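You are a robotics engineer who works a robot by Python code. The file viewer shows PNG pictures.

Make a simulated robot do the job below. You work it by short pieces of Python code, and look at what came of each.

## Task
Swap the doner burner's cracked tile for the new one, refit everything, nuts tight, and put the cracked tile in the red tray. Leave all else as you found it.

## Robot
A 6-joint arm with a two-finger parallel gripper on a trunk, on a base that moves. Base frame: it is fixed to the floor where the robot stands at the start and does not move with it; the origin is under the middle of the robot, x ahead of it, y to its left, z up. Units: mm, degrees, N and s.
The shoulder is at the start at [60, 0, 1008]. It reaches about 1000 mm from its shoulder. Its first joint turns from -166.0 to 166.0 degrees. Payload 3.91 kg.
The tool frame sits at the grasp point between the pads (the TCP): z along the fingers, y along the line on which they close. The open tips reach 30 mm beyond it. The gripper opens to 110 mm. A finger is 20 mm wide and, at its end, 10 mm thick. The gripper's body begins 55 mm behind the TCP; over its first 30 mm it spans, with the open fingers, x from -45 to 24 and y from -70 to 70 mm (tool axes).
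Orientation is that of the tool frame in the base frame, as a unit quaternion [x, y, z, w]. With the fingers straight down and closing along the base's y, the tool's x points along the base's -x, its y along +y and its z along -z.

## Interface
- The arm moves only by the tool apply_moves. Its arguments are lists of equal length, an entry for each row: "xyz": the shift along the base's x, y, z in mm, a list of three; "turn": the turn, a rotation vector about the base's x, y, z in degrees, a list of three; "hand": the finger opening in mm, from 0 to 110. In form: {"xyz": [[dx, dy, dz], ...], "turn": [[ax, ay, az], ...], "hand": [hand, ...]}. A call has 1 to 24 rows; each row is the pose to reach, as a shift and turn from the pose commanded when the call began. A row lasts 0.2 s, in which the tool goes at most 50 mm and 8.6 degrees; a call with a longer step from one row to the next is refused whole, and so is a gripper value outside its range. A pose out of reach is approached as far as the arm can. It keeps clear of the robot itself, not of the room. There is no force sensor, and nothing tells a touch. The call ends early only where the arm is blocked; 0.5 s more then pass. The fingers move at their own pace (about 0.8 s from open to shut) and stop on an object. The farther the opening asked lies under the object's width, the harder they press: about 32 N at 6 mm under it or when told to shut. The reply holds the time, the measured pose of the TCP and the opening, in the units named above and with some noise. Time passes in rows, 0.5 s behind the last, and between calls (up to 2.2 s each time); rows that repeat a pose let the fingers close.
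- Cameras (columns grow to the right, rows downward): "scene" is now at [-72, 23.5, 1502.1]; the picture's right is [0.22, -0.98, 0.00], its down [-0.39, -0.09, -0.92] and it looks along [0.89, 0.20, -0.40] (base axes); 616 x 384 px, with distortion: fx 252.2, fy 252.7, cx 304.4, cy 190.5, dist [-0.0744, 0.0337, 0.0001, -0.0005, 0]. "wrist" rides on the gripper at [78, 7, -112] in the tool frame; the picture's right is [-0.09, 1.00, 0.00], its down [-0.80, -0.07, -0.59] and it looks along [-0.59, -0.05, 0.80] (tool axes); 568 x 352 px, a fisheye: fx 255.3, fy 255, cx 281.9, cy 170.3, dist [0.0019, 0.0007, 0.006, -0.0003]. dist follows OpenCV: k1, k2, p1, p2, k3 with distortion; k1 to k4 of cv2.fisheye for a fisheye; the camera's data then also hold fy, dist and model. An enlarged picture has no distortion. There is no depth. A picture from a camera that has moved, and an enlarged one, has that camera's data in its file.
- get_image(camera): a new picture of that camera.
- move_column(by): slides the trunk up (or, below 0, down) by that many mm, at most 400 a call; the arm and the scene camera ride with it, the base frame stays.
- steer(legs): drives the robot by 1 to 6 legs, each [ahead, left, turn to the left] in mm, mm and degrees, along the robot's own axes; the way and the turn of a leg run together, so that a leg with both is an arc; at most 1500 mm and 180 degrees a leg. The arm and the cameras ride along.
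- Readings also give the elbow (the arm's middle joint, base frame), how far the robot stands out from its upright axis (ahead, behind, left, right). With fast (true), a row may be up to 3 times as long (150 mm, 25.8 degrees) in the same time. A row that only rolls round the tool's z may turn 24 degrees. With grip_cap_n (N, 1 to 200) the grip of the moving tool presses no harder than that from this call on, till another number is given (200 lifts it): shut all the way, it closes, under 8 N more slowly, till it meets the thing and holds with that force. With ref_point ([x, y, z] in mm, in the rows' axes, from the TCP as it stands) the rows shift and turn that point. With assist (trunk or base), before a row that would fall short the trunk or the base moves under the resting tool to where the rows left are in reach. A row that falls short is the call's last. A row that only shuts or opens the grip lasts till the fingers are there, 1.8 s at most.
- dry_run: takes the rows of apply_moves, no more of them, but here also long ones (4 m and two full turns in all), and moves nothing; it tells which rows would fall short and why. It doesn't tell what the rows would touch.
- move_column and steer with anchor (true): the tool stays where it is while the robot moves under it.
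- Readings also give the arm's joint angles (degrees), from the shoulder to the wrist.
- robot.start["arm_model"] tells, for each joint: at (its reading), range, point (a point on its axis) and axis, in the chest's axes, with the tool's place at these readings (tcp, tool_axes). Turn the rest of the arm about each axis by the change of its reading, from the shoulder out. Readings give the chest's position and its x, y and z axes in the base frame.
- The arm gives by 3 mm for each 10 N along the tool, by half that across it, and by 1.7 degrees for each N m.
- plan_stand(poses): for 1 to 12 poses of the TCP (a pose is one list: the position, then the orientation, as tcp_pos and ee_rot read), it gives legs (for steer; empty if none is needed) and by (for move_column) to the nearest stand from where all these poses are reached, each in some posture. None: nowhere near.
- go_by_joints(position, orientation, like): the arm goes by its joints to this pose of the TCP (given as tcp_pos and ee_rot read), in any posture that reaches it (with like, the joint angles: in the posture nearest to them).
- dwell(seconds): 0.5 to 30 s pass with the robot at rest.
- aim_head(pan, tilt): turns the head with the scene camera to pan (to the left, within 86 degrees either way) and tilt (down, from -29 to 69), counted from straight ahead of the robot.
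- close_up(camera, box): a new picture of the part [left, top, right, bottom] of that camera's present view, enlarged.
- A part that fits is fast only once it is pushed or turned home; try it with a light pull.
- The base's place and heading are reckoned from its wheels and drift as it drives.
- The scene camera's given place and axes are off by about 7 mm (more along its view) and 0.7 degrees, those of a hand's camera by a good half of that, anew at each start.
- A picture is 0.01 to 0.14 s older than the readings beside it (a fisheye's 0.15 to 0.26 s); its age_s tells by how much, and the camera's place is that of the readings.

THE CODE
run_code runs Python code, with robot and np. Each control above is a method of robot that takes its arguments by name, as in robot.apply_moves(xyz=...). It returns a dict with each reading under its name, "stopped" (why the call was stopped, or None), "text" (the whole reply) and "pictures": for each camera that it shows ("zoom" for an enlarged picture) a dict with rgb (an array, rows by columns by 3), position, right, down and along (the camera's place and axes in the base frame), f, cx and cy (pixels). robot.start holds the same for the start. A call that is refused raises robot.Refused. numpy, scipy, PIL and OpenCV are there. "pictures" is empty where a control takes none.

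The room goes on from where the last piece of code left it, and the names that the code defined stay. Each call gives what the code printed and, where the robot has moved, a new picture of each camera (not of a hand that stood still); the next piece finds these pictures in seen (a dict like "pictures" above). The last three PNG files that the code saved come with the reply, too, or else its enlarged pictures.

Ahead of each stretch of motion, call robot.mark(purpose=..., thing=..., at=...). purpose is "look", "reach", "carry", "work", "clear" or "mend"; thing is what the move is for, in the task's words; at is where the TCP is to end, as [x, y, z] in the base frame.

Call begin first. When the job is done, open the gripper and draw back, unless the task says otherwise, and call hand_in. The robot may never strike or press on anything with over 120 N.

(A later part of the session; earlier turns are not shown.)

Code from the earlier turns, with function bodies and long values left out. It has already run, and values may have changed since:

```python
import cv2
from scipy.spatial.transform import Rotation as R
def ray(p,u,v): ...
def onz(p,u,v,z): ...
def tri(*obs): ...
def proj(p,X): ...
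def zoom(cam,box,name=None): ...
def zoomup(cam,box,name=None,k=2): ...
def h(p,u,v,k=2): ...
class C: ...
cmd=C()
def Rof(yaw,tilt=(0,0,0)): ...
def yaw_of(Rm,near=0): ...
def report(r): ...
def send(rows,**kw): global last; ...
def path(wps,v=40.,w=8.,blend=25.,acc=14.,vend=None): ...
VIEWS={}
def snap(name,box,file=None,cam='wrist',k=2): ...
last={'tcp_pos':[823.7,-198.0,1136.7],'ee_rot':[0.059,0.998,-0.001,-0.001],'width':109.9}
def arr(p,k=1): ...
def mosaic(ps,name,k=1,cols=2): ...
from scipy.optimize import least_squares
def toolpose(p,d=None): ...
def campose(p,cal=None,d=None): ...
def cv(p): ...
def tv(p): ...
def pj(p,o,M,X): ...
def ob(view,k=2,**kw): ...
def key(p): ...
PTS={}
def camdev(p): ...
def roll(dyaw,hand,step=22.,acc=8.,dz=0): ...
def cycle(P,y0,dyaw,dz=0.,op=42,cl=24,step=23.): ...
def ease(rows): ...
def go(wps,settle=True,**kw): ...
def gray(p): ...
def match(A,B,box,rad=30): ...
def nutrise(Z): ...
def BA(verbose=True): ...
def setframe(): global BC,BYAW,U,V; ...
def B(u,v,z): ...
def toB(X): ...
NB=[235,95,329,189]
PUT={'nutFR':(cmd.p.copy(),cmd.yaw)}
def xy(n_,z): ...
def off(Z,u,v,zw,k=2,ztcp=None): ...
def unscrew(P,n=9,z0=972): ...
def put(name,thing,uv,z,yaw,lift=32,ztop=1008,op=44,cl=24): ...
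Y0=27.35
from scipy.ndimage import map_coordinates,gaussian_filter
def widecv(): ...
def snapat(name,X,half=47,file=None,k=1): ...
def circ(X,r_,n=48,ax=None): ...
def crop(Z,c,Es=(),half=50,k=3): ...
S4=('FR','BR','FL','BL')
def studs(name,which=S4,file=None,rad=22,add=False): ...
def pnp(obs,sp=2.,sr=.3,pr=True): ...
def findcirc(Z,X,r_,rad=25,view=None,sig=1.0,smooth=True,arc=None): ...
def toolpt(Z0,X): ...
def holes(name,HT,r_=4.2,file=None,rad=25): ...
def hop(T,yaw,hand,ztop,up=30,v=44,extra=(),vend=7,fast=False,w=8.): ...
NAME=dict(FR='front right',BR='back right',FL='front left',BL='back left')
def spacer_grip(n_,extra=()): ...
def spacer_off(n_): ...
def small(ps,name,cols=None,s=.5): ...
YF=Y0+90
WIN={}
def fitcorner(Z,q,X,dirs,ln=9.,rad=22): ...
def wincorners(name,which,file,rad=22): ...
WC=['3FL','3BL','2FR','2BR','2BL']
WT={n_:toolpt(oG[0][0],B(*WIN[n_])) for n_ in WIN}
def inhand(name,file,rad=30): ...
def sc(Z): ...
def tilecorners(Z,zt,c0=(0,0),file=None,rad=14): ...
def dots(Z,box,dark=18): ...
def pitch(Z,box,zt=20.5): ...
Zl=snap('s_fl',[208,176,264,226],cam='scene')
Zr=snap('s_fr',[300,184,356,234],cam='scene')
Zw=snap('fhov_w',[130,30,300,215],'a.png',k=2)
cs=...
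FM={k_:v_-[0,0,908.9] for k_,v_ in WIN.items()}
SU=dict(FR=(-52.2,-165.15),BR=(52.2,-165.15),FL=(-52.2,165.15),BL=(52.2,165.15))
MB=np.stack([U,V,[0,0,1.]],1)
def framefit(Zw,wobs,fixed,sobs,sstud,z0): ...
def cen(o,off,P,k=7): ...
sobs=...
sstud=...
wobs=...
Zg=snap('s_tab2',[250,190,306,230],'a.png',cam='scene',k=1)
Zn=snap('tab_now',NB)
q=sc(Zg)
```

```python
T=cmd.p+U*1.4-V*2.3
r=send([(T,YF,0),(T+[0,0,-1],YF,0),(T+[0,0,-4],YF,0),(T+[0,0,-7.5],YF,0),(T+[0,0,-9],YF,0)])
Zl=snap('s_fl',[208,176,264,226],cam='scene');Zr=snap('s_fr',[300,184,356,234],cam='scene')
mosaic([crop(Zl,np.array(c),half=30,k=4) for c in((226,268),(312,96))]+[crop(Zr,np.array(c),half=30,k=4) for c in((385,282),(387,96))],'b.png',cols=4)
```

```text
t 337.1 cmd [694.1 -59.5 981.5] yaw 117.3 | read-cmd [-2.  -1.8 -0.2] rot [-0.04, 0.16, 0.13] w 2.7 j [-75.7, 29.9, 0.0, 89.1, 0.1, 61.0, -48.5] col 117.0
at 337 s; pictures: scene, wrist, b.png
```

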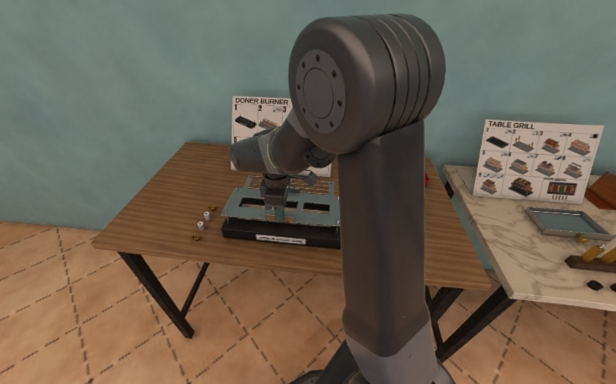

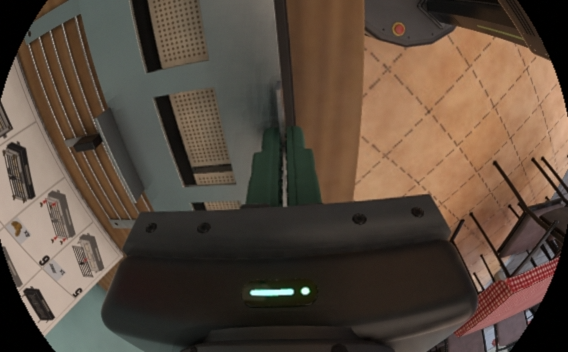

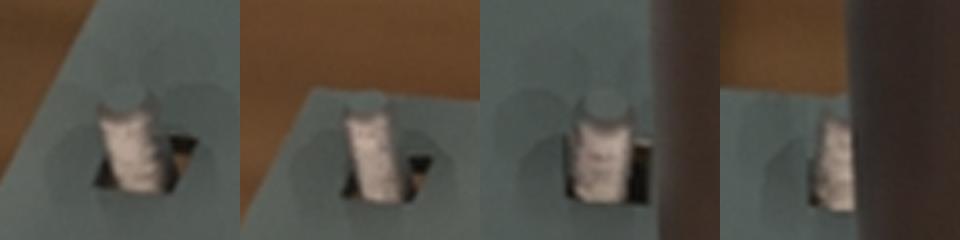

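```python
T=cmd.p+V*0.5+U*.3;T[2]=945.6
r=go([(T,YF,0)],v=10,acc=5,vend=4)
robot.mark(purpose='clear',thing='tile frame',at=(cmd.p+[0,0,60]).tolist())
send([(T,YF,24)])
o1=wincorners('fr_down',WC,'a.png',rad=14);d=pnp(o1)
Zl=snap('s_fl',[208,182,264,232],'b.png',cam='scene',k=1)
```

```text
t 338.3 cmd [694.1 -58.9 945.6] yaw 117.3 | read-cmd [-2.7 -0.7  1.2] rot [0.14, -0.22, 0.13] w 2.8 j [-75.8, 32.8, 0.0, 91.5, -0.3, 55.4, -48.2] col 117.0  
t 339.7 cmd [694.1 -58.9 945.6] yaw 117.3 | read-cmd [-1.  -0.3 -0.1] rot [-0.1, 0.06, -0.02] w 23.4 j [-75.6, 33.1, 0.0, 91.2, 0.0, 55.7, -48.4] col 117.0  
pose dev uvz [-1.51  0.73 -0.83] rot uvz [ 0.18 -0.36  0.14] rms px 0.95
at 340 s; pictures: scene, wrist, a.png, b.png
```

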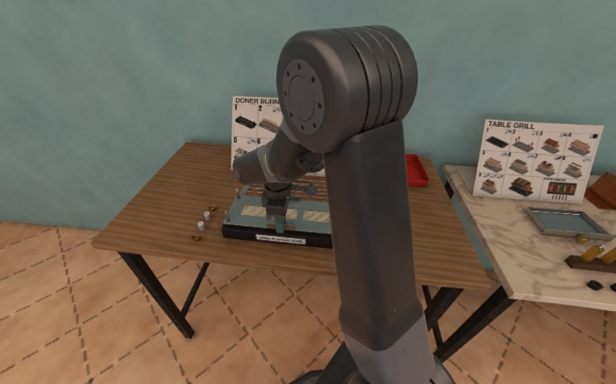

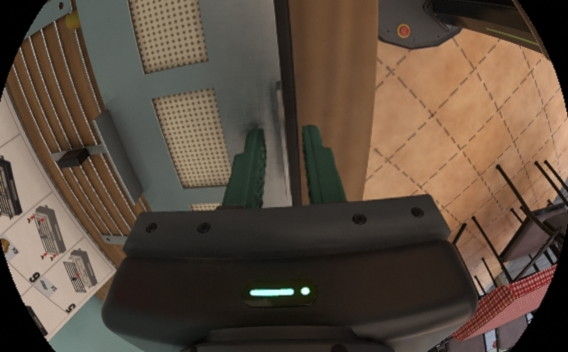

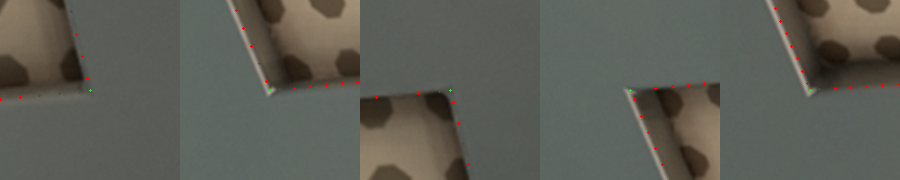

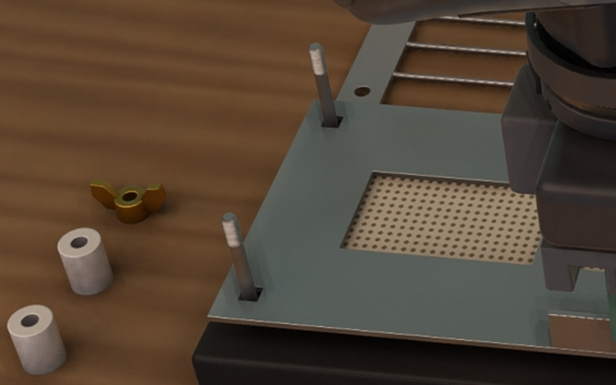

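```python
def sp_inhand(Z,zt=11.6,rad=25):
    q=tv(Z);c,E,s_=findcirc(Z,[0,0,zt],3.3,rad=rad,view=q,smooth=False);X=onz(q,*c,zt)
    best=max((findcirc(Z,X,r_,rad=3,view=q,smooth=False)[2],r_) for r_ in np.arange(7.5,8.3,.05));c2,E2,_=findcirc(Z,X,best[1],rad=3,view=q,smooth=False)
    return X,onz(q,*c2,zt),best[1],crop(Z,c,[E,E2],half=100,k=1.5 if False else 2)
def sp_pick(n_,rows=None):
    T=PUT['sp'+n_][0].copy();robot.mark(purpose='reach',thing=NAME[n_]+' spacer',at=T.tolist())
    send((rows or hop(T,Y0,34,1008))+[(T,Y0,8)],**({'fast':True} if rows else {}))
    assert 14.5<last['width']<17.5
    Z=snap('sp%s_pick'%n_,NB);X,X2,r_,cr=sp_inhand(Z)
    with np.printoptions(precision=2): print('in hand',X,X2,'r',round(r_,2))
    return X,cr
def sp_hover(n_,X):
    robot.mark(purpose='carry',thing=NAME[n_]+' spacer',at=xy(n_,945.5).tolist())
    p=cmd.p.copy();T=xy(n_,1013)-Rof(Y0).apply([X[0],X[1],0])
    send(ease(path([(np.r_[p[:2],1022],Y0,8),(np.r_[T[:2],1026],Y0,8),(T,Y0,8)],v=36,acc=10,vend=5,blend=16)))
    Z=snap('sp%s_hov'%n_,NB);c,E,s_=findcirc(Z,PTS[n_],2.,rad=25);S_=onz(tv(Z),*c,1013.3-951.6);X1,X2,r_,cr=sp_inhand(Z)
    with np.printoptions(precision=2): print('stud',S_,'spacer',X1,X2,'r',round(r_,2),'score',round(s_,2))
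    return S_,X1,Z,E
T=PUT['spFR'][0];p=cmd.p.copy()
X,cr=sp_pick('FR',path([(np.r_[p[:2],1010],YF,24),(np.r_[T[:2],1012],Y0,34),(T,Y0,34)],v=42,w=16,acc=12,vend=7,blend=20))
S_,X1,Z,E=sp_hover('FR',X)
mosaic([cr,crop(Z,np.array([290,250]),[E],half=250,k=1)],'a.png')
```

```text
t 343.4 cmd [ 848.8 -275.2  884.9] yaw 27.4 | read-cmd [-0.  -0.5  0.5] rot [-0.28, 0.17, -0.06] w 15.9 j [-42.3, 35.8, 0.0, 100.5, -0.2, 43.7, 8.4] col 117.0  
in hand [ 0.83  0.01 11.6 ] [ 0.57 -0.06 11.6 ] r 8.25
t 346.2 cmd [ 779.5 -198.6 1013. ] yaw 27.4 | read-cmd [-0.1 -0.5  0.5] rot [-0.25, 0.06, -0.06] w 15.8 j [-56.4, 21.4, 0.0, 95.6, -0.1, 63.2, 22.4] col 117.0  
stud [ 0.74  1.3  61.7 ] spacer [ 0.86  0.03 11.6 ] [ 1.06 -0.37 11.6 ] r 8.3 score 3.65
at 346 s; pictures: scene, wrist, a.png
```

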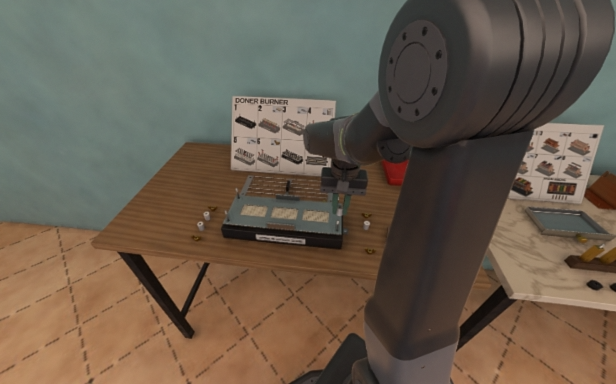

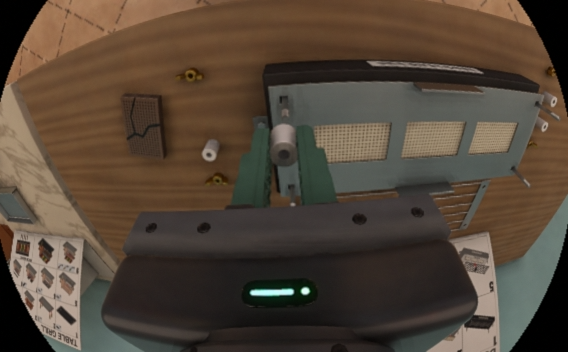

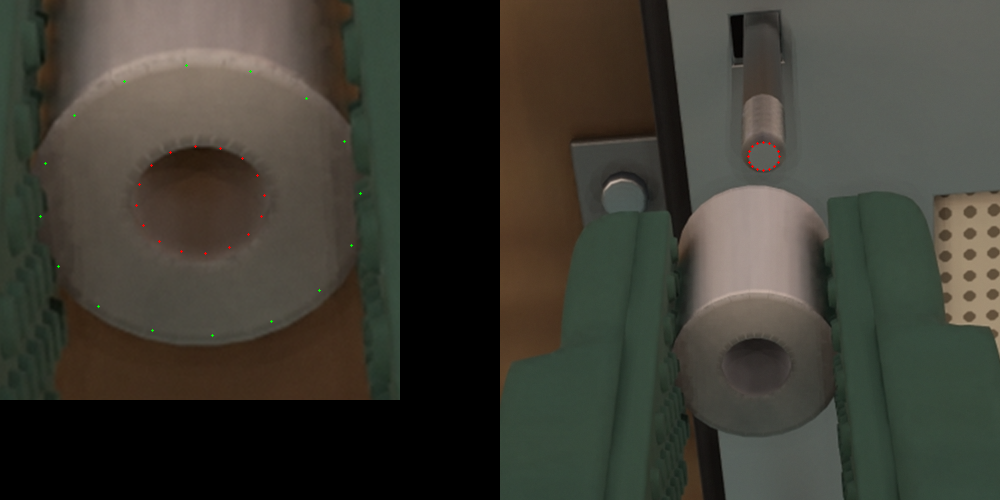

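```python
d=pnp(studs('spFR_hov',('FR','FL','BL'),file='b.png'),sp=1.5,sr=.2)
Zh=VIEWS['spFR_hov_FR'];print('stud in tool',toolpt(Zh,PTS['FR']))
def sp_start(n_,S_,X1,zs=982.):
    o=Rof(Y0).apply([S_[0]-X1[0],S_[1]-X1[1],0]);T=cmd.p+o
    send(ease(path([(T+[0,0,-8],Y0,8),(np.r_[T[:2],zs],Y0,8)],v=9,acc=5,vend=3,blend=4)))
    Z=snap('sp%s_start'%n_,NB);X2=sp_inhand(Z)[0]
    with np.printoptions(precision=2): print('in hand now',X2)
    return Z
Z=sp_start('FR',S_,X1)
mosaic([Z,snap('s_tmp',[312,192,368,242],cam='scene')],'a.png')
```

```text
pose dev uvz [-0.06 -1.29  0.23] rot uvz [-0.05  0.    0.1 ] rms px 0.05
stud in tool [ 0.8  1.3 61.5]
t 347.5 cmd [ 779.1 -197.4  982. ] yaw 27.4 | read-cmd [ 0.2 -0.5  7.7] rot [-0.06, -0.25, -0.06] w 15.8 j [-56.6, 23.7, 0.0, 97.4, -0.2, 58.9, 22.6] col 117.0  
in hand now [ 0.86  0.03 11.6 ]
at 348 s; pictures: scene, wrist, b.png, a.png
```

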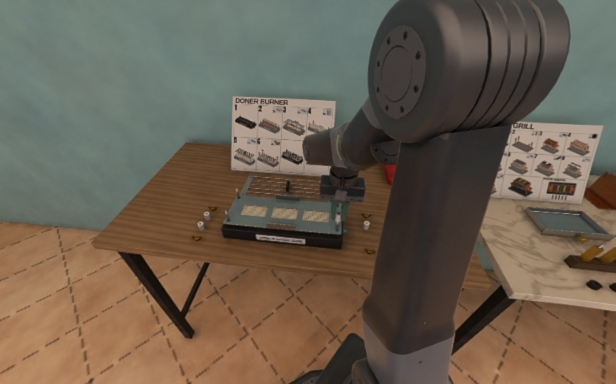

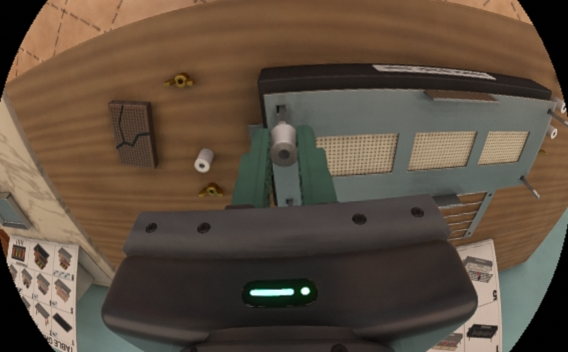

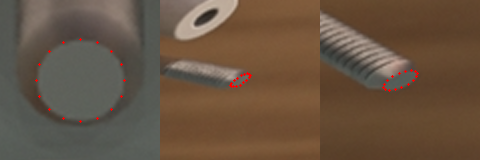

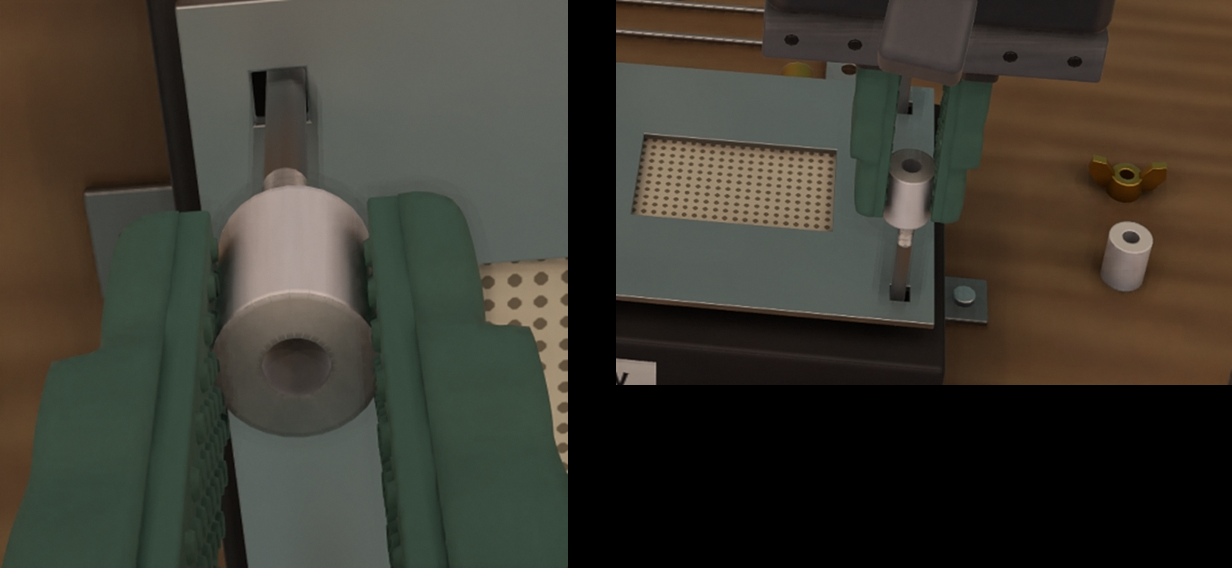

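```python
def fitarc(Z,X,r_,sel,rad=14,sig=1.,step=.5):
    "tool-frame circle, only the part sel(x,y of the rim offset); returns its centre at X's height"
    q=tv(Z);X=np.array(X,float);C_=circ(X,r_,120);m=sel(C_-X);E=proj(q,C_);T=np.roll(E,-1,0)-np.roll(E,1,0);N=np.stack([T[:,1],-T[:,0]],1);N/=np.linalg.norm(N,axis=1)[:,None];E=E[m];N=N[m]
    I=Z['rgb'].astype(np.float32);gx=[gaussian_filter(I[...,k],sig,order=(0,1)) for k in range(3)];gy=[gaussian_filter(I[...,k],sig,order=(1,0)) for k in range(3)]
    def sc_(D):
        Pn=E[None]+D[:,None];co=[Pn[...,1],Pn[...,0]]
        return np.sqrt(np.sqrt(sum((map_coordinates(gx[k],co,order=1)*N[:,0]+map_coordinates(gy[k],co,order=1)*N[:,1])**2 for k in range(3)))).mean(1)
    g=np.arange(-rad,rad+.1,step);D=np.stack(np.meshgrid(g,g),-1).reshape(-1,2);d=D[sc_(D).argmax()]
    g=np.arange(-.6,.61,.1);D=d+np.stack(np.meshgrid(g,g),-1).reshape(-1,2);s2=sc_(D);d=D[s2.argmax()]
    return onz(q,*(proj(q,X)[0]+d),X[2]),E+d,s2.max()
near=lambda f:(lambda D:D[:,0]>f*np.linalg.norm(D[0]))
far=lambda f:(lambda D:D[:,0]<-f*np.linalg.norm(D[0]))
np.set_printoptions(precision=2,suppress=True,linewidth=180)
cs=[]
for n_ in S4:
    Z=VIEWS['sp%s_grip'%n_];zt=946.3;q=tv(Z)
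    c,E,_=findcirc(Z,[0,0,zt-951.6],2.,rad=30,view=q);S0=onz(q,*c,zt-951.6)
    Xb,Eb,_=fitarc(Z,[S0[0],S0[1],zt-908.9],8.5,near(.6));Xt,Et,_=fitarc(Z,[S0[0],S0[1],zt-933.7],8.5,far(.5))
    Xr,Er,_=fitarc(Z,[S0[0],S0[1],zt-936.6],3.,near(.1),rad=8)
    print(n_,'top',S0[:2],'ring',(Xr-S0)[:2],'bottom rim',(Xb-S0)[:2],'far top rim',(Xt-S0)[:2]);cs.append(crop(Z,np.array([295,350]),[E,Eb,Et,Er],half=175,k=1))
Z=VIEWS['spFR_start'];zt=989.2-.0
Xb,Eb,_=fitarc(Z,[.8,0,37.],8.5,near(.6));Xt,Et,_=fitarc(Z,[.8,0,12.2],8.5,far(.5));Xr,Er,_=fitarc(Z,[.8,0,37+15],3.,near(.1),rad=10)
print('now: bottom',Xb,'top',Xt,'ring',Xr)
Zh=VIEWS['spFR_hov'];Xr0,Er0,_=fitarc(Zh,[.8,1.3,61.5+15],3.,near(.1),rad=8);print('hover ring',Xr0,'top',S_)
mosaic(cs,'b.png',cols=4);mosaic([crop(Z,np.array([288,160]),[Eb,Er],half=100,k=3),crop(Zh,np.array([300,130]),[Er0],half=100,k=3)],'a.png')
```

```text
FR top [-0.3  -0.84] ring [0.99 0.34] bottom rim [0.11 0.99] far top rim [-0.19  0.77]
BR top [-0.31 -1.02] ring [-0.9  -0.03] bottom rim [0.93 0.99] far top rim [-0.02  0.84]
FL top [-1.01 -0.04] ring [-1.05 -0.05] bottom rim [0.37 0.03] far top rim [-0.13  0.1 ]
BL top [-2.63 -0.33] ring [-1.03 -0.03] bottom rim [0.44 0.39] far top rim [-0.24  0.26]
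now: bottom [ 0.24 -0.07 37.  ] top [-0.21 -0.02 12.2 ] ring [ 0.89 -1.08 52.  ]
hover ring [ 0.1   1.37 76.5 ] top [ 0.74  1.3  61.7 ]
at 348 s; pictures: b.png, a.png
```

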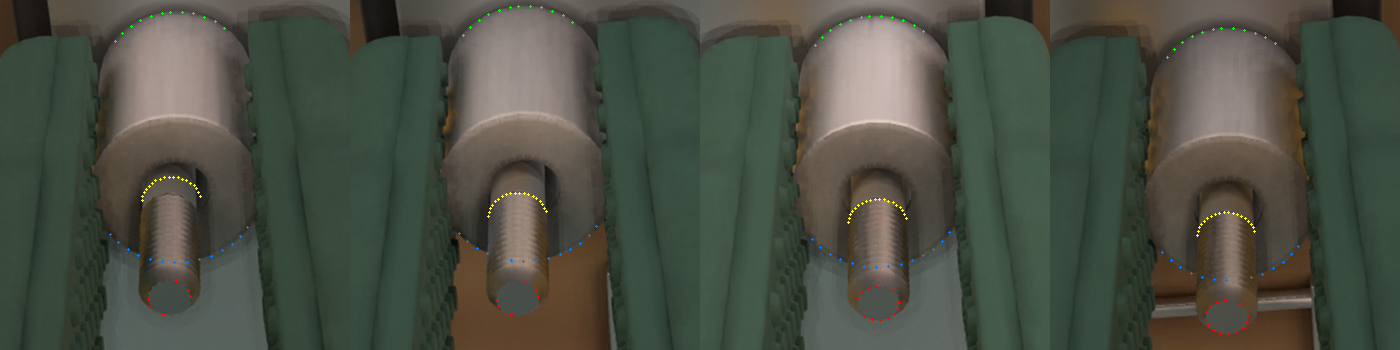

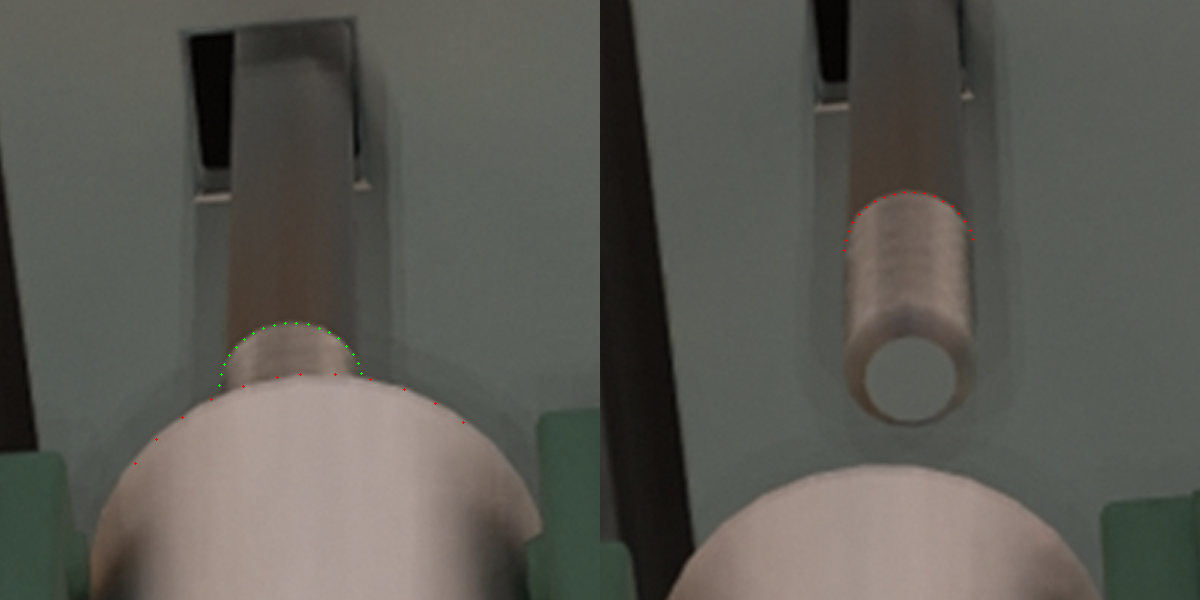

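```python
def sp_err(name,gap=0.,zb=37.,file=None):
    "stud minus spacer's bottom, tool x,y; gap = spacer's bottom over the tip"
    Z=snap(name,NB);Xb,Eb,_=fitarc(Z,[.3,0,zb],8.5,near(.6),rad=20);Xr,Er,s_=fitarc(Z,[Xb[0],0,zb+gap+13.5],3.,near(.25),rad=17) 
    e=(Xr-Xb)[:2]+[.35,0];print('rim',Xb,'ring',Xr,'err',e,'score %.2f'%s_)
    cr=crop(Z,np.array([290,165]),[Eb,Er],half=80,k=2)
    if file: arr(cr).save(file)
    return e,cr
robot.mark(purpose='mend',thing='front right spacer',at=xy('FR',945.5).tolist())
T=cmd.p+Rof(Y0).apply([1.5,-1.05,0]);T[2]=990.5
send([(np.r_[cmd.p[:2],990.5],Y0,8),(T,Y0,8),(T+[0,0,-.1],Y0,8)])
e,cr=sp_err('spFR_h2',gap=1.,file='a.png')
```

```text
t 348.2 cmd [ 778.2 -199.1  990.4] yaw 27.4 | read-cmd [-0.   0.2  1. ] rot [-0.22, -0.05, 0.06] w 15.8 j [-56.6, 23.1, 0.0, 97.6, -0.1, 59.3, 22.6] col 117.0  
rim [ 0.29 -0.07 37.  ] ring [ 0.6  -0.67 51.5 ] err [ 0.66 -0.6 ] score 4.86
at 348 s; pictures: scene, wrist, a.png
```

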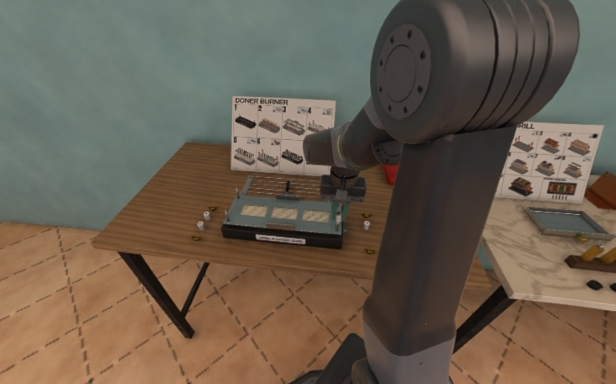

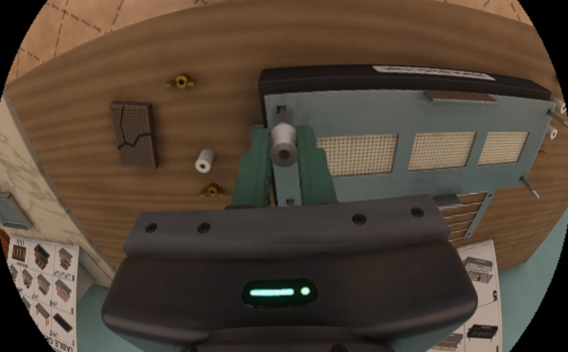

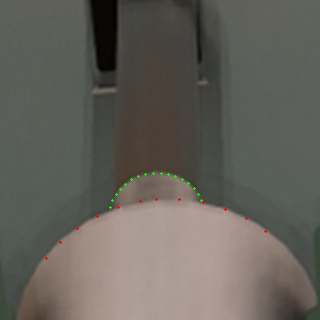

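```python
robot.mark(purpose='carry',thing='front right spacer',at=xy('FR',945.5).tolist())
T=cmd.p+Rof(Y0).apply([.35,-.3,0])
send([(T+[0,0,-.5],Y0,8),(T+[0,0,-2],Y0,8),(T+[0,0,-4],Y0,8),(T+[0,0,-6.4],Y0,8)])
Z=snap('spFR_s2',NB);small([Z,snap('s_tmp',[312,192,368,242],cam='scene')],'a.png',s=.7)
```

```text
t 349.3 cmd [ 778.  -199.5  984. ] yaw 27.4 | read-cmd [-1.   0.1 -1. ] rot [-0.22, -0.05, 0.06] w 15.8 j [-56.6, 23.6, 0.0, 98.2, -0.2, 58.2, 22.7] col 117.0
at 349 s; pictures: scene, wrist, a.png
```

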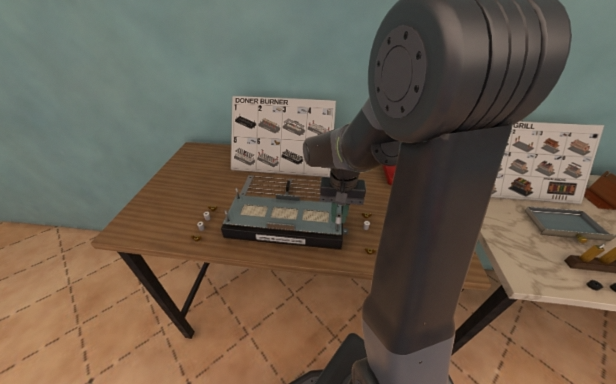

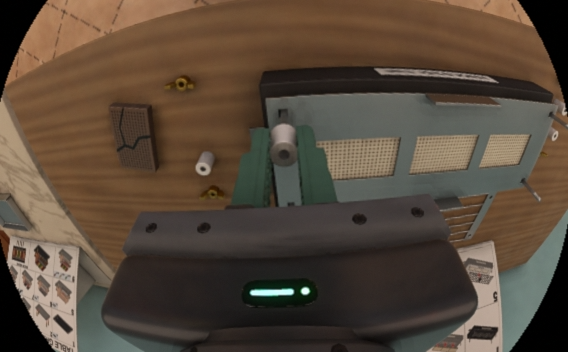

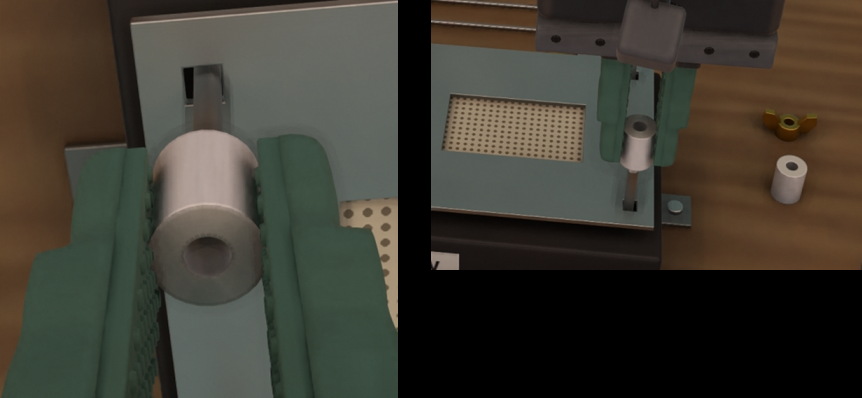

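```python
def sp_seat(n_):
    T=np.r_[cmd.p[:2],945.4];go([(T,Y0,8)],v=12,acc=6,vend=4)
    robot.mark(purpose='clear',thing=NAME[n_]+' spacer',at=(T+[0,0,60]).tolist())
    Za=snap('sp%s_down'%n_,NB);send([(T,Y0,34)]);return Za,snap('sp%s_done'%n_,NB)
def sp_near(n_,dz=992.):
    Z=VIEWS['sp%s_pick'%n_];Xb,_,_=fitarc(Z,[.3,0,37],8.5,near(.6),rad=25);print('rim',Xb)
    robot.mark(purpose='carry',thing=NAME[n_]+' spacer',at=xy(n_,945.5).tolist())
    p=cmd.p.copy();T=xy(n_,dz)-Rof(Y0).apply([Xb[0]-.35,Xb[1],0])
    send(ease(path([(np.r_[p[:2],1018],Y0,8),(np.r_[T[:2],1022],Y0,8),(T,Y0,8)],v=36,acc=10,vend=3.5,blend=16)))
def sp_meas(n_,name,zb=37.):
    Z=snap(name,NB);Xb,Eb,_=fitarc(Z,[.3,0,zb],8.5,near(.6),rad=25)
    zr=cmd.p[2]+.3-938.1;Xr,Er,s_=fitarc(Z,[Xb[0],0,zr],3.,near(.25),rad=20)
    far_=('FL','BL') if n_[1]=='R' else ('FR','BR')
    o=studs(name,far_,file='b.png',rad=14)+[(Z,xy(n_,938.1),proj(tv(Z),Xr)[0])];pnp(o,sp=1.5,sr=.2)
    S_=toolpt(Z,PTS[n_]);e=(S_-Xb)[:2]+[.35,0];print('rim',Xb,'ring',Xr,'tip',S_,'err',e,'score %.2f'%s_)
    arr(crop(Z,np.array([290,160]),[Eb,Er],half=80,k=2)).save('c.png');return e
Za,Zb=sp_seat('FR')
X,cr=sp_pick('BR');sp_near('BR');e=sp_meas('BR','spBR_h')
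small([Za,Zb],'a.png')
```

```text
t 350.6 cmd [ 778.  -199.5  945.4] yaw 27.4 | read-cmd [ 0.2 -0.4  1.9] rot [-0.2, -0.17, 0.06] w 15.8 j [-56.6, 27.4, 0.0, 100.6, -0.2, 52.0, 22.7] col 117.0  
t 351.4 cmd [ 778.  -199.5  945.4] yaw 27.4 | read-cmd [-1.3 -0.2  1.6] rot [-0.33, -0.08, 0.06] w 33.9 j [-56.7, 27.4, 0.0, 100.7, -0.2, 51.9, 22.8] col 117.0  
t 354.9 cmd [ 893.2 -252.2  884.9] yaw 27.4 | read-cmd [ 0.9 -0.2 -0.2] rot [-0.36, 0.03, 0.06] w 15.8 j [-41.3, 40.3, 0.0, 91.7, -0.3, 48.1, 7.5] col 117.0  
in hand [ 2.73 -0.04 11.6 ] [ 2.31 -0.18 11.6 ] r 8.3
rim [ 2.27 -0.09 37.  ]
t 358.2 cmd [ 873.2 -150.1  992. ] yaw 27.4 | read-cmd [-0.3  0.2  0.9] rot [-0.22, -0.05, 0.06] w 15.8 j [-52.0, 34.7, 0.0, 79.3, -0.2, 66.1, 18.1] col 117.0  
Traceback (most recent call last):
  File "code32", line 11, in snapat
    return snap(name,[l,t,r_,b],file,k=k)
  File "code9", line 57, in snap
    p=zoomup(cam,box,file,k); p['cmd']=(cmd.p.copy(),cmd.yaw,cmd.tilt.copy()); p['cam']=cam; p['read']=(np.array(last['tcp_pos']),np.array(last['ee_rot']),last['width']); VIEWS[name]=p; return p
  File "code6", line 2, in zoomup
    p=zoom(cam,box)
  File "code3", line 2, in zoom
    r=robot.close_up(camera=cam,box=[float(b) for b in box]); p=r['pictures']['zoom']
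Refused: 568.2416075728926 is not a number from 0 to 568
at 358 s; pictures: scene, wrist, 353_zoom.png, 355_zoom.png, 357_zoom.png
```

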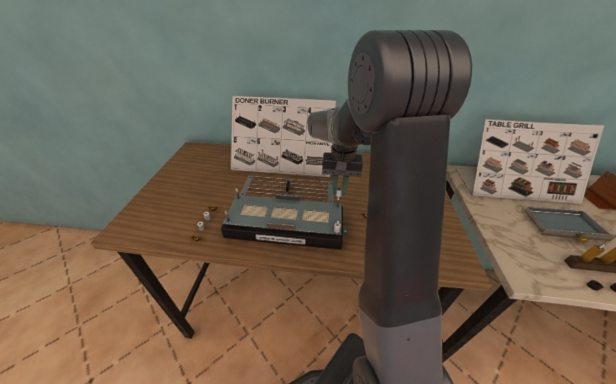

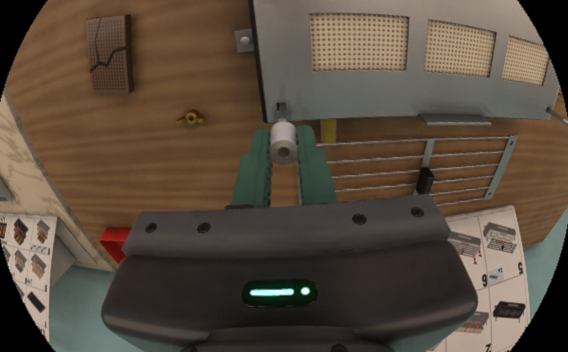

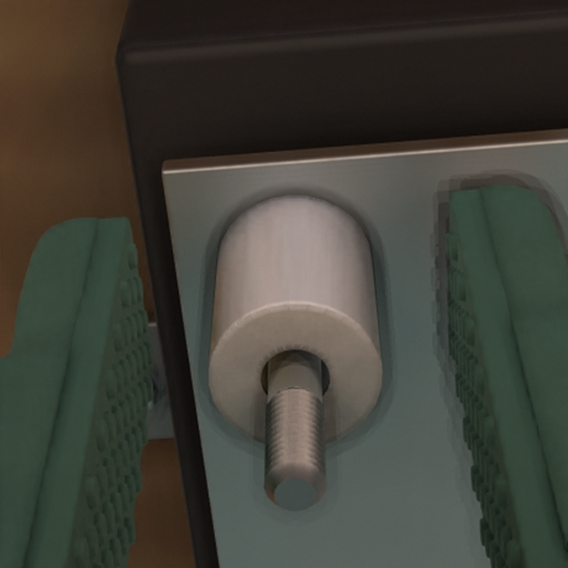

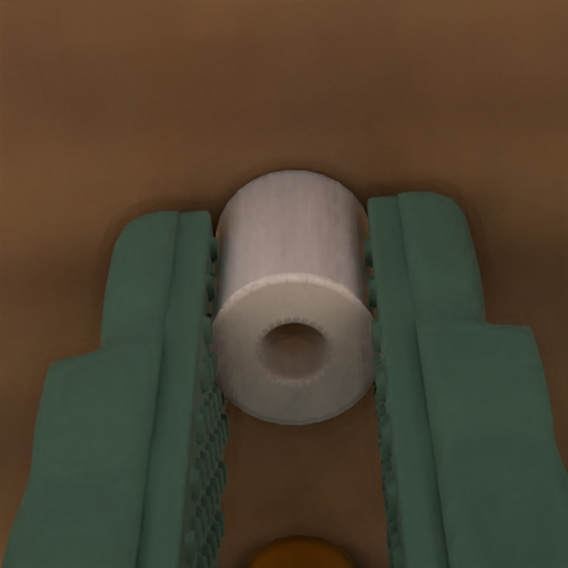

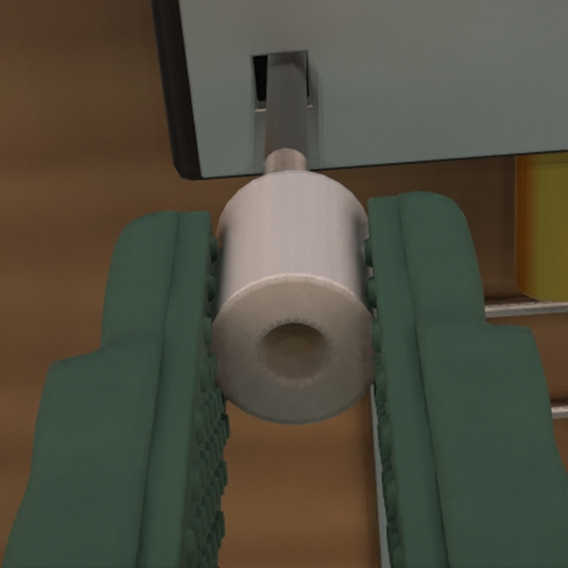

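```python
def dots2(Z):
    g=gray(Z);bg=cv2.medianBlur(g.astype(np.uint8),21).astype(np.float32);m=(cv2.GaussianBlur(g,(0,0),.8)<bg*.8)
    n,lab,st,ce=cv2.connectedComponentsWithStats(m.astype(np.uint8))
    return np.array([c for c,s_ in zip(ce[1:],st[1:]) if 10<s_[4]<400 and .5<s_[2]/s_[3]<2 and s_[4]>.6*s_[2]*s_[3]])
def grid(Z,v0):
    q=cv(Z);D=np.array([toB(onz(q,*c,906.7))[:2] for c in dots2(Z)]);D=D[(np.abs(D[:,0])<21.5)&(np.abs(D[:,1]-v0)<37)]
    ref=D[np.argmin(np.linalg.norm(D-[0,v0],axis=1))];pt=np.array([4.094,4.13]);A=np.diag(pt);o=ref
    for lim in(10,20,60):
        m=np.linalg.norm(D-ref,axis=1)<lim;K=np.round(np.linalg.solve(A.T,(D[m]-o).T).T)
        ok=np.linalg.norm(K@A+o-D[m],axis=1)<.8;sol=np.linalg.lstsq(np.c_[K,np.ones(len(K))][ok],D[m][ok],rcond=None)[0];A=sol[:2];o=sol[2]
    return np.linalg.norm(A,axis=1),int(ok.sum()),q['position'][2]-906.7
for nm,v0 in(('br_b',-98),('fr_540b',-98),('bl_b',98),('fl_end_b',98)): print(nm,[np.round(t,4).tolist() for t in grid(VIEWS[nm],v0)])
Zd=snapat('dots',B(0,-98,906.7),half=60);print([np.round(t,4).tolist() for t in grid(Zd,-98)])
```

```text
br_b [[4.0708, 4.0643], 143, 203.0421]
fr_540b [[4.0718, 4.0726], 125, 183.7422]
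bl_b [[4.0701, 4.071], 144, 202.4864]
fl_end_b [[4.0689, 4.0653], 126, 189.1204]
[[4.0703, 4.0725], 180, 201.8715]
at 358 s; pictures: 359_zoom.png
```

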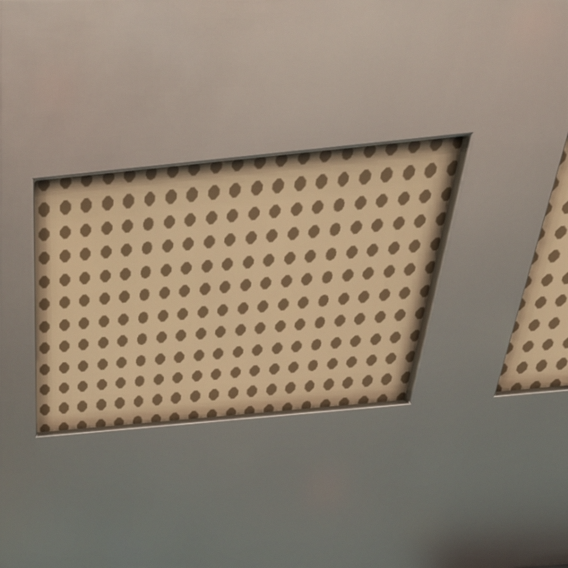

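```python
def truez(v0):
    Zd=snapat('dots',B(0,v0,906.7),half=60);p,n,hh=grid(Zd,v0);return cmd.p[2]+hh*(4.069/p.mean()-1),n
def sp_meas(n_,name,zb=36.7):
    z,n=truez(98 if n_[1]=='L' else -98)
    Z=snap(name,NB);Xb,Eb,_=fitarc(Z,[.8,0,zb],8.5,near(.6),rad=25)
    Xr,Er,s_=fitarc(Z,[Xb[0],0,z-938.1],3.,near(.25),rad=20)
    e=(Xr-Xb)[:2]+[.35,0];print('z %.2f'%z,n,'rim',Xb,'ring',Xr,'err',e,'score %.2f'%s_)
    return e,crop(Z,np.array([290,160]),[Eb,Er],half=80,k=2)
def sp_enter(n_,e,g=.8):
    T=cmd.p+Rof(Y0).apply([e[0]*g,e[1]*g,0]);Tz=lambda z:np.r_[T[:2],z]
    send([(Tz(cmd.p[2]-.7),Y0,8),(Tz(990.),Y0,8),(Tz(988.3),Y0,8),(Tz(986),Y0,8),(Tz(984),Y0,8)])
    z,n=truez(98 if n_[1]=='L' else -98);print('true z %.2f'%z,n);return z<985.8
e,cr=sp_meas('BR','spBR_h');arr(cr).save('a.png')
if np.linalg.norm(e)<2.5: ok=sp_enter('BR',e);print(ok)
```

```text
z 991.89 180 rim [ 2.42 -0.06 36.7 ] ring [ 2.68 -0.84 53.79] err [ 0.6  -0.78] score 4.85
t 359.6 cmd [ 873.  -150.9  984. ] yaw 27.4 | read-cmd [-0.4 -0.1  0.5] rot [-0.25, 0.06, 0.06] w 15.8 j [-51.9, 35.2, 0.0, 80.0, -0.1, 64.9, 17.9] col 117.0  
true z 983.85 180
True
at 360 s; pictures: scene, wrist, a.png
```

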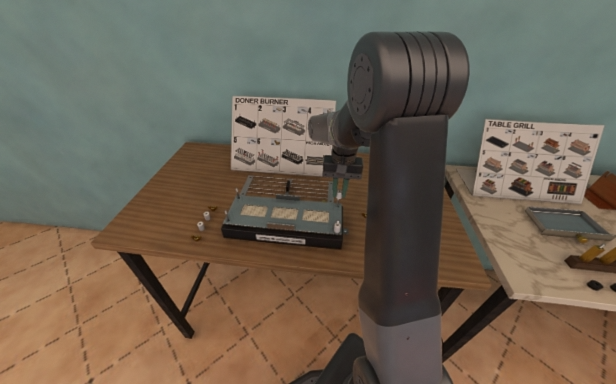

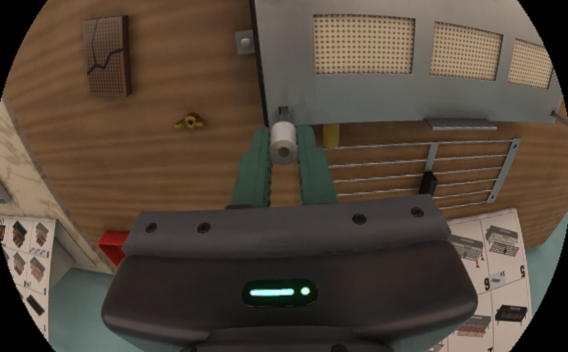

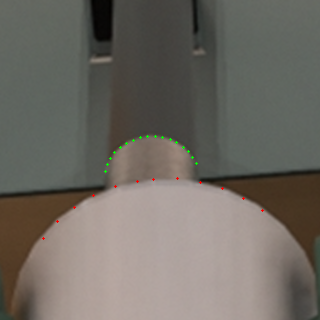

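```python
Za,Zb=sp_seat('BR')
X,cr=sp_pick('FL');sp_near('FL');e,cr=sp_meas('FL','spFL_h')
mosaic([dict(rgb=cv2.resize(Zb['rgb'],(320,320),interpolation=cv2.INTER_AREA)),cr],'a.png')
```

```text
t 361.1 cmd [ 873.  -150.9  945.4] yaw 27.4 | read-cmd [-0.5 -0.   0.9] rot [-0.36, 0.03, 0.06] w 15.8 j [-52.0, 38.2, 0.0, 82.3, -0.2, 59.7, 18.1] col 117.0  
t 361.6 cmd [ 873.  -150.9  945.4] yaw 27.4 | read-cmd [-0.3 -0.4  0.7] rot [-0.36, 0.03, 0.06] w 34.1 j [-51.9, 38.2, 0.0, 82.2, -0.2, 59.8, 18.0] col 117.0  
t 366.5 cmd [586.1 189.  884.9] yaw 27.4 | read-cmd [-1.3  0.8  1.2] rot [-0.25, 0.06, 0.06] w 15.8 j [-92.0, 59.7, 0.0, 51.4, 0.1, 69.0, 57.9] col 117.0  
in hand [-0.54 -0.   11.6 ] [-0.81 -0.09 11.6 ] r 8.3
rim [-1.24 -0.02 37.  ]
t 369.6 cmd [625.6  93.6 992. ] yaw 27.4 | read-cmd [-1.   0.7  0.9] rot [-0.25, 0.06, 0.06] w 15.8 j [-87.3, 42.5, 0.0, 65.8, 0.1, 71.9, 53.2] col 117.0  
z 993.74 142 rim [-0.42 -0.02 36.7 ] ring [-3.16 -0.29 55.64] err [-2.38 -0.27] score 4.75
at 370 s; pictures: scene, wrist, a.png
```

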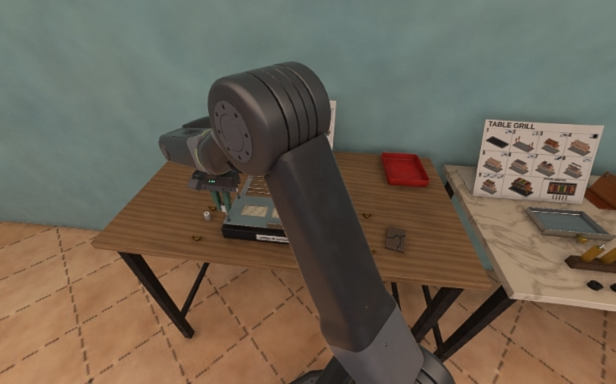

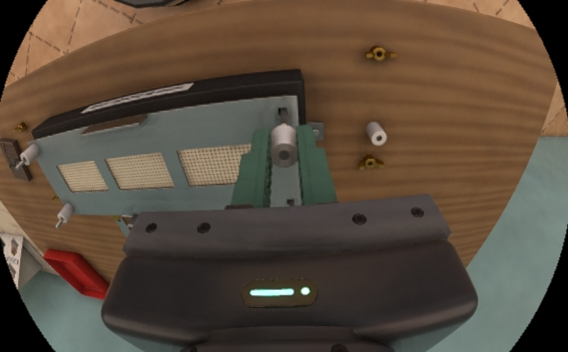

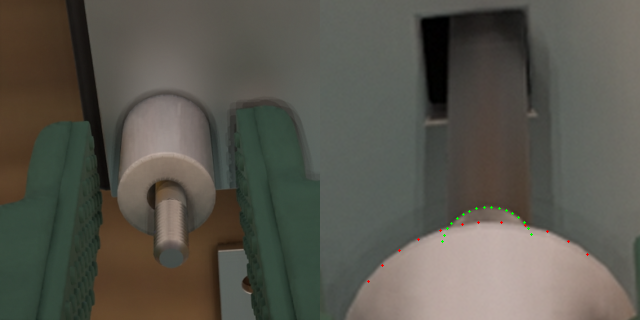

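```python
Z=VIEWS['spFL_h'];Xr,Er,s_=fitarc(Z,[-2.5,0,54.],3.,near(.6),rad=20)
print([np.round(t,4).tolist() for t in grid(VIEWS['dots'],98)])
o=studs('spFL_h',('FR','BR'),file='b.png',rad=14)+[(Z,xy('FL',938.1),proj(tv(Z),Xr)[0])];pnp(o,sp=1.5,sr=.2)
print('ring',Xr,'tip',toolpt(Z,PTS['FL']))
for nm in('spFL_pick','spFL_h'):
    Zz=VIEWS[nm];print(nm,fitarc(Zz,[-.8,0,36.7],8.5,near(.6),rad=15)[0],fitarc(Zz,[-.8,0,11.9],8.5,far(.5),rad=15)[0],sp_inhand(Zz,11.9)[0])
for nm in('spBR_pick','spBR_h'):
    Zz=VIEWS[nm];print(nm,fitarc(Zz,[2,0,36.7],8.5,near(.6),rad=15)[0],fitarc(Zz,[2,0,11.9],8.5,far(.5),rad=15)[0],sp_inhand(Zz,11.9)[0])
small([VIEWS['spFL_pick'],Z],'a.png',s=.7)
```

```text
[[4.0408, 4.0278], 142, 201.8715]
pose dev uvz [-1.12  0.35  1.16] rot uvz [-0.16  0.16  0.14] rms px 0.17
ring [-2.34 -0.18 54.  ] tip [-2.82 -0.25 41.57]
spFL_pick [-1.01 -0.01 36.7 ] [-1.47 -0.04 11.9 ] [-0.74 -0.02 11.9 ]
spFL_h [-0.33 -0.02 36.7 ] [-0.55  0.01 11.9 ] [ 0.13 -0.11 11.9 ]
spBR_pick [ 2.33 -0.08 36.7 ] [ 1.61 -0.07 11.9 ] [ 2.57 -0.06 11.9 ]
spBR_h [ 2.36 -0.05 36.7 ] [ 1.62 -0.15 11.9 ] [ 2.54 -0.06 11.9 ]
at 370 s; pictures: b.png, a.png
```

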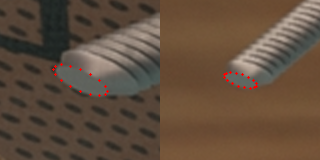

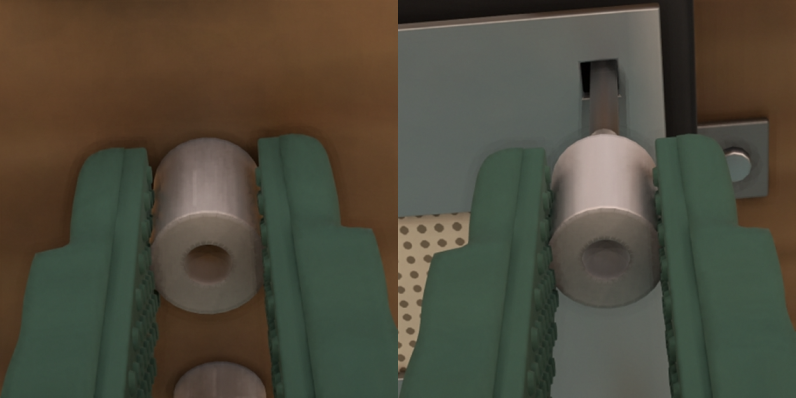

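```python
def sp_enter(n_,e,g=.85,zc=988.5):
    T=cmd.p+Rof(Y0).apply([e[0]*g,e[1]*g,0]);Tz=lambda z:np.r_[T[:2],z]
    send([(Tz(cmd.p[2]-.3),Y0,8),(Tz(min(zc+1.5,cmd.p[2]-.8)),Y0,8),(Tz(zc-.2),Y0,8),(Tz(zc-2.5),Y0,8),(Tz(zc-4.5),Y0,8)])
    z,n=truez(98 if n_[1]=='L' else -98);print('true z %.2f'%z,n,'cmd',cmd.p[2]);return z<cmd.p[2]+2.4
ok=sp_enter('FL',np.array([-1.7,-.3]),zc=989.3);print(ok)
Z=snap('spFL_s',NB);small([Z,snap('s_tmp',[200,186,256,236],cam='scene')],'a.png',s=.7)
```

```text
t 371.0 cmd [627.   94.  984.8] yaw 27.4 | read-cmd [-0.8  0.8 -1.7] rot [-0.3, 0.28, -0.06] w 15.8 j [-87.1, 43.1, 0.0, 66.0, 0.1, 71.1, 53.0] col 117.0  
true z 985.49 142 cmd 984.8
True
at 371 s; pictures: scene, wrist, a.png
```

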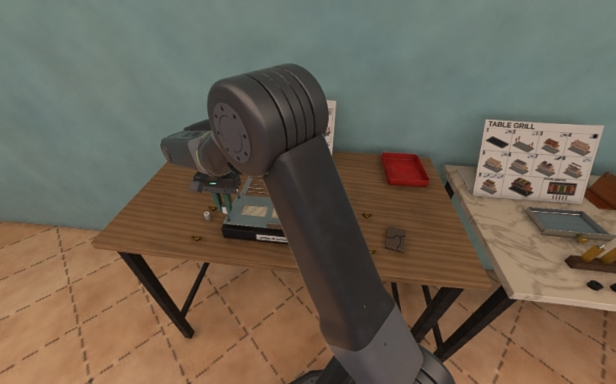

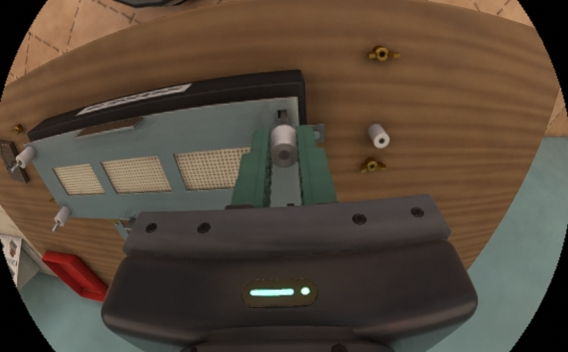

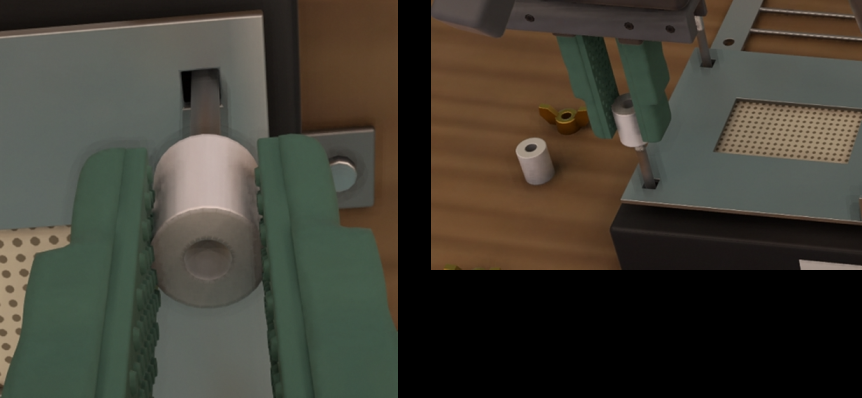

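```python
def sp_seat(n_,z=945.4):
    T=np.r_[cmd.p[:2],z];go([(T,Y0,8)],v=12,acc=6,vend=4)
    robot.mark(purpose='clear',thing=NAME[n_]+' spacer',at=(T+[0,0,60]).tolist())
    Za=snap('sp%s_down'%n_,NB);send([(T,Y0,34)]);return Za,snap('sp%s_done'%n_,NB)
Za,Zb=sp_seat('FL',946.4)
PUT['spBL'][0][2]=884.9
X,cr=sp_pick('BL');sp_near('BL',992.5);e,cr=sp_meas('BL','spBL_h')
for nm in('spBL_pick','spBL_h'):
    Zz=VIEWS[nm];print(nm,fitarc(Zz,[-.8,0,36.7],8.5,near(.6),rad=25)[0],fitarc(Zz,[-.8,0,11.9],8.5,far(.5),rad=25)[0],sp_inhand(Zz,11.9)[0])
mosaic([dict(rgb=cv2.resize(Zb['rgb'],(320,320),interpolation=cv2.INTER_AREA)),cr],'a.png')
```

```text
t 372.3 cmd [627.   94.  946.4] yaw 27.4 | read-cmd [-0.6 -0.5  0.2] rot [-0.11, -0.03, -0.06] w 15.8 j [-87.2, 45.5, 0.0, 68.5, 0.0, 66.1, 53.1] col 117.0  
t 373.5 cmd [627.   94.  946.4] yaw 27.4 | read-cmd [-1.1  0.9 -1.2] rot [-0.25, 0.06, -0.06] w 33.8 j [-87.1, 45.6, 0.0, 68.5, 0.0, 66.0, 53.1] col 117.0  
t 376.8 cmd [626.1 209.6 884.9] yaw 27.4 | read-cmd [0.  0.1 0.5] rot [-0.36, 0.03, 0.06] w 15.5 j [-88.7, 63.5, 0.0, 43.4, 0.0, 73.3, 54.7] col 117.0  
in hand [-1.55 -0.06 11.6 ] [-1.77 -0.12 11.6 ] r 8.3
rim [-2.31 -0.12 37.  ]
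t 379.9 cmd [717.3 141.2 992.5] yaw 27.4 | read-cmd [-1.5  0.3 -0.2] rot [-0.36, 0.03, 0.06] w 15.5 j [-80.0, 52.2, 0.0, 47.9, 0.0, 80.2, 46.0] col 117.0  
z 994.61 180 rim [-2.16 -0.08 36.7 ] ring [-4.32 -0.59 56.51] err [-1.81 -0.51] score 4.81
spBL_pick [-2.08 -0.12 36.7 ] [-2.4  -0.08 11.9 ] [-1.75 -0.08 11.9 ]
spBL_h [-2.06 -0.07 36.7 ] [-2.41 -0.03 11.9 ] [-1.76  0.02 11.9 ]
at 380 s; pictures: scene, wrist, a.png
```

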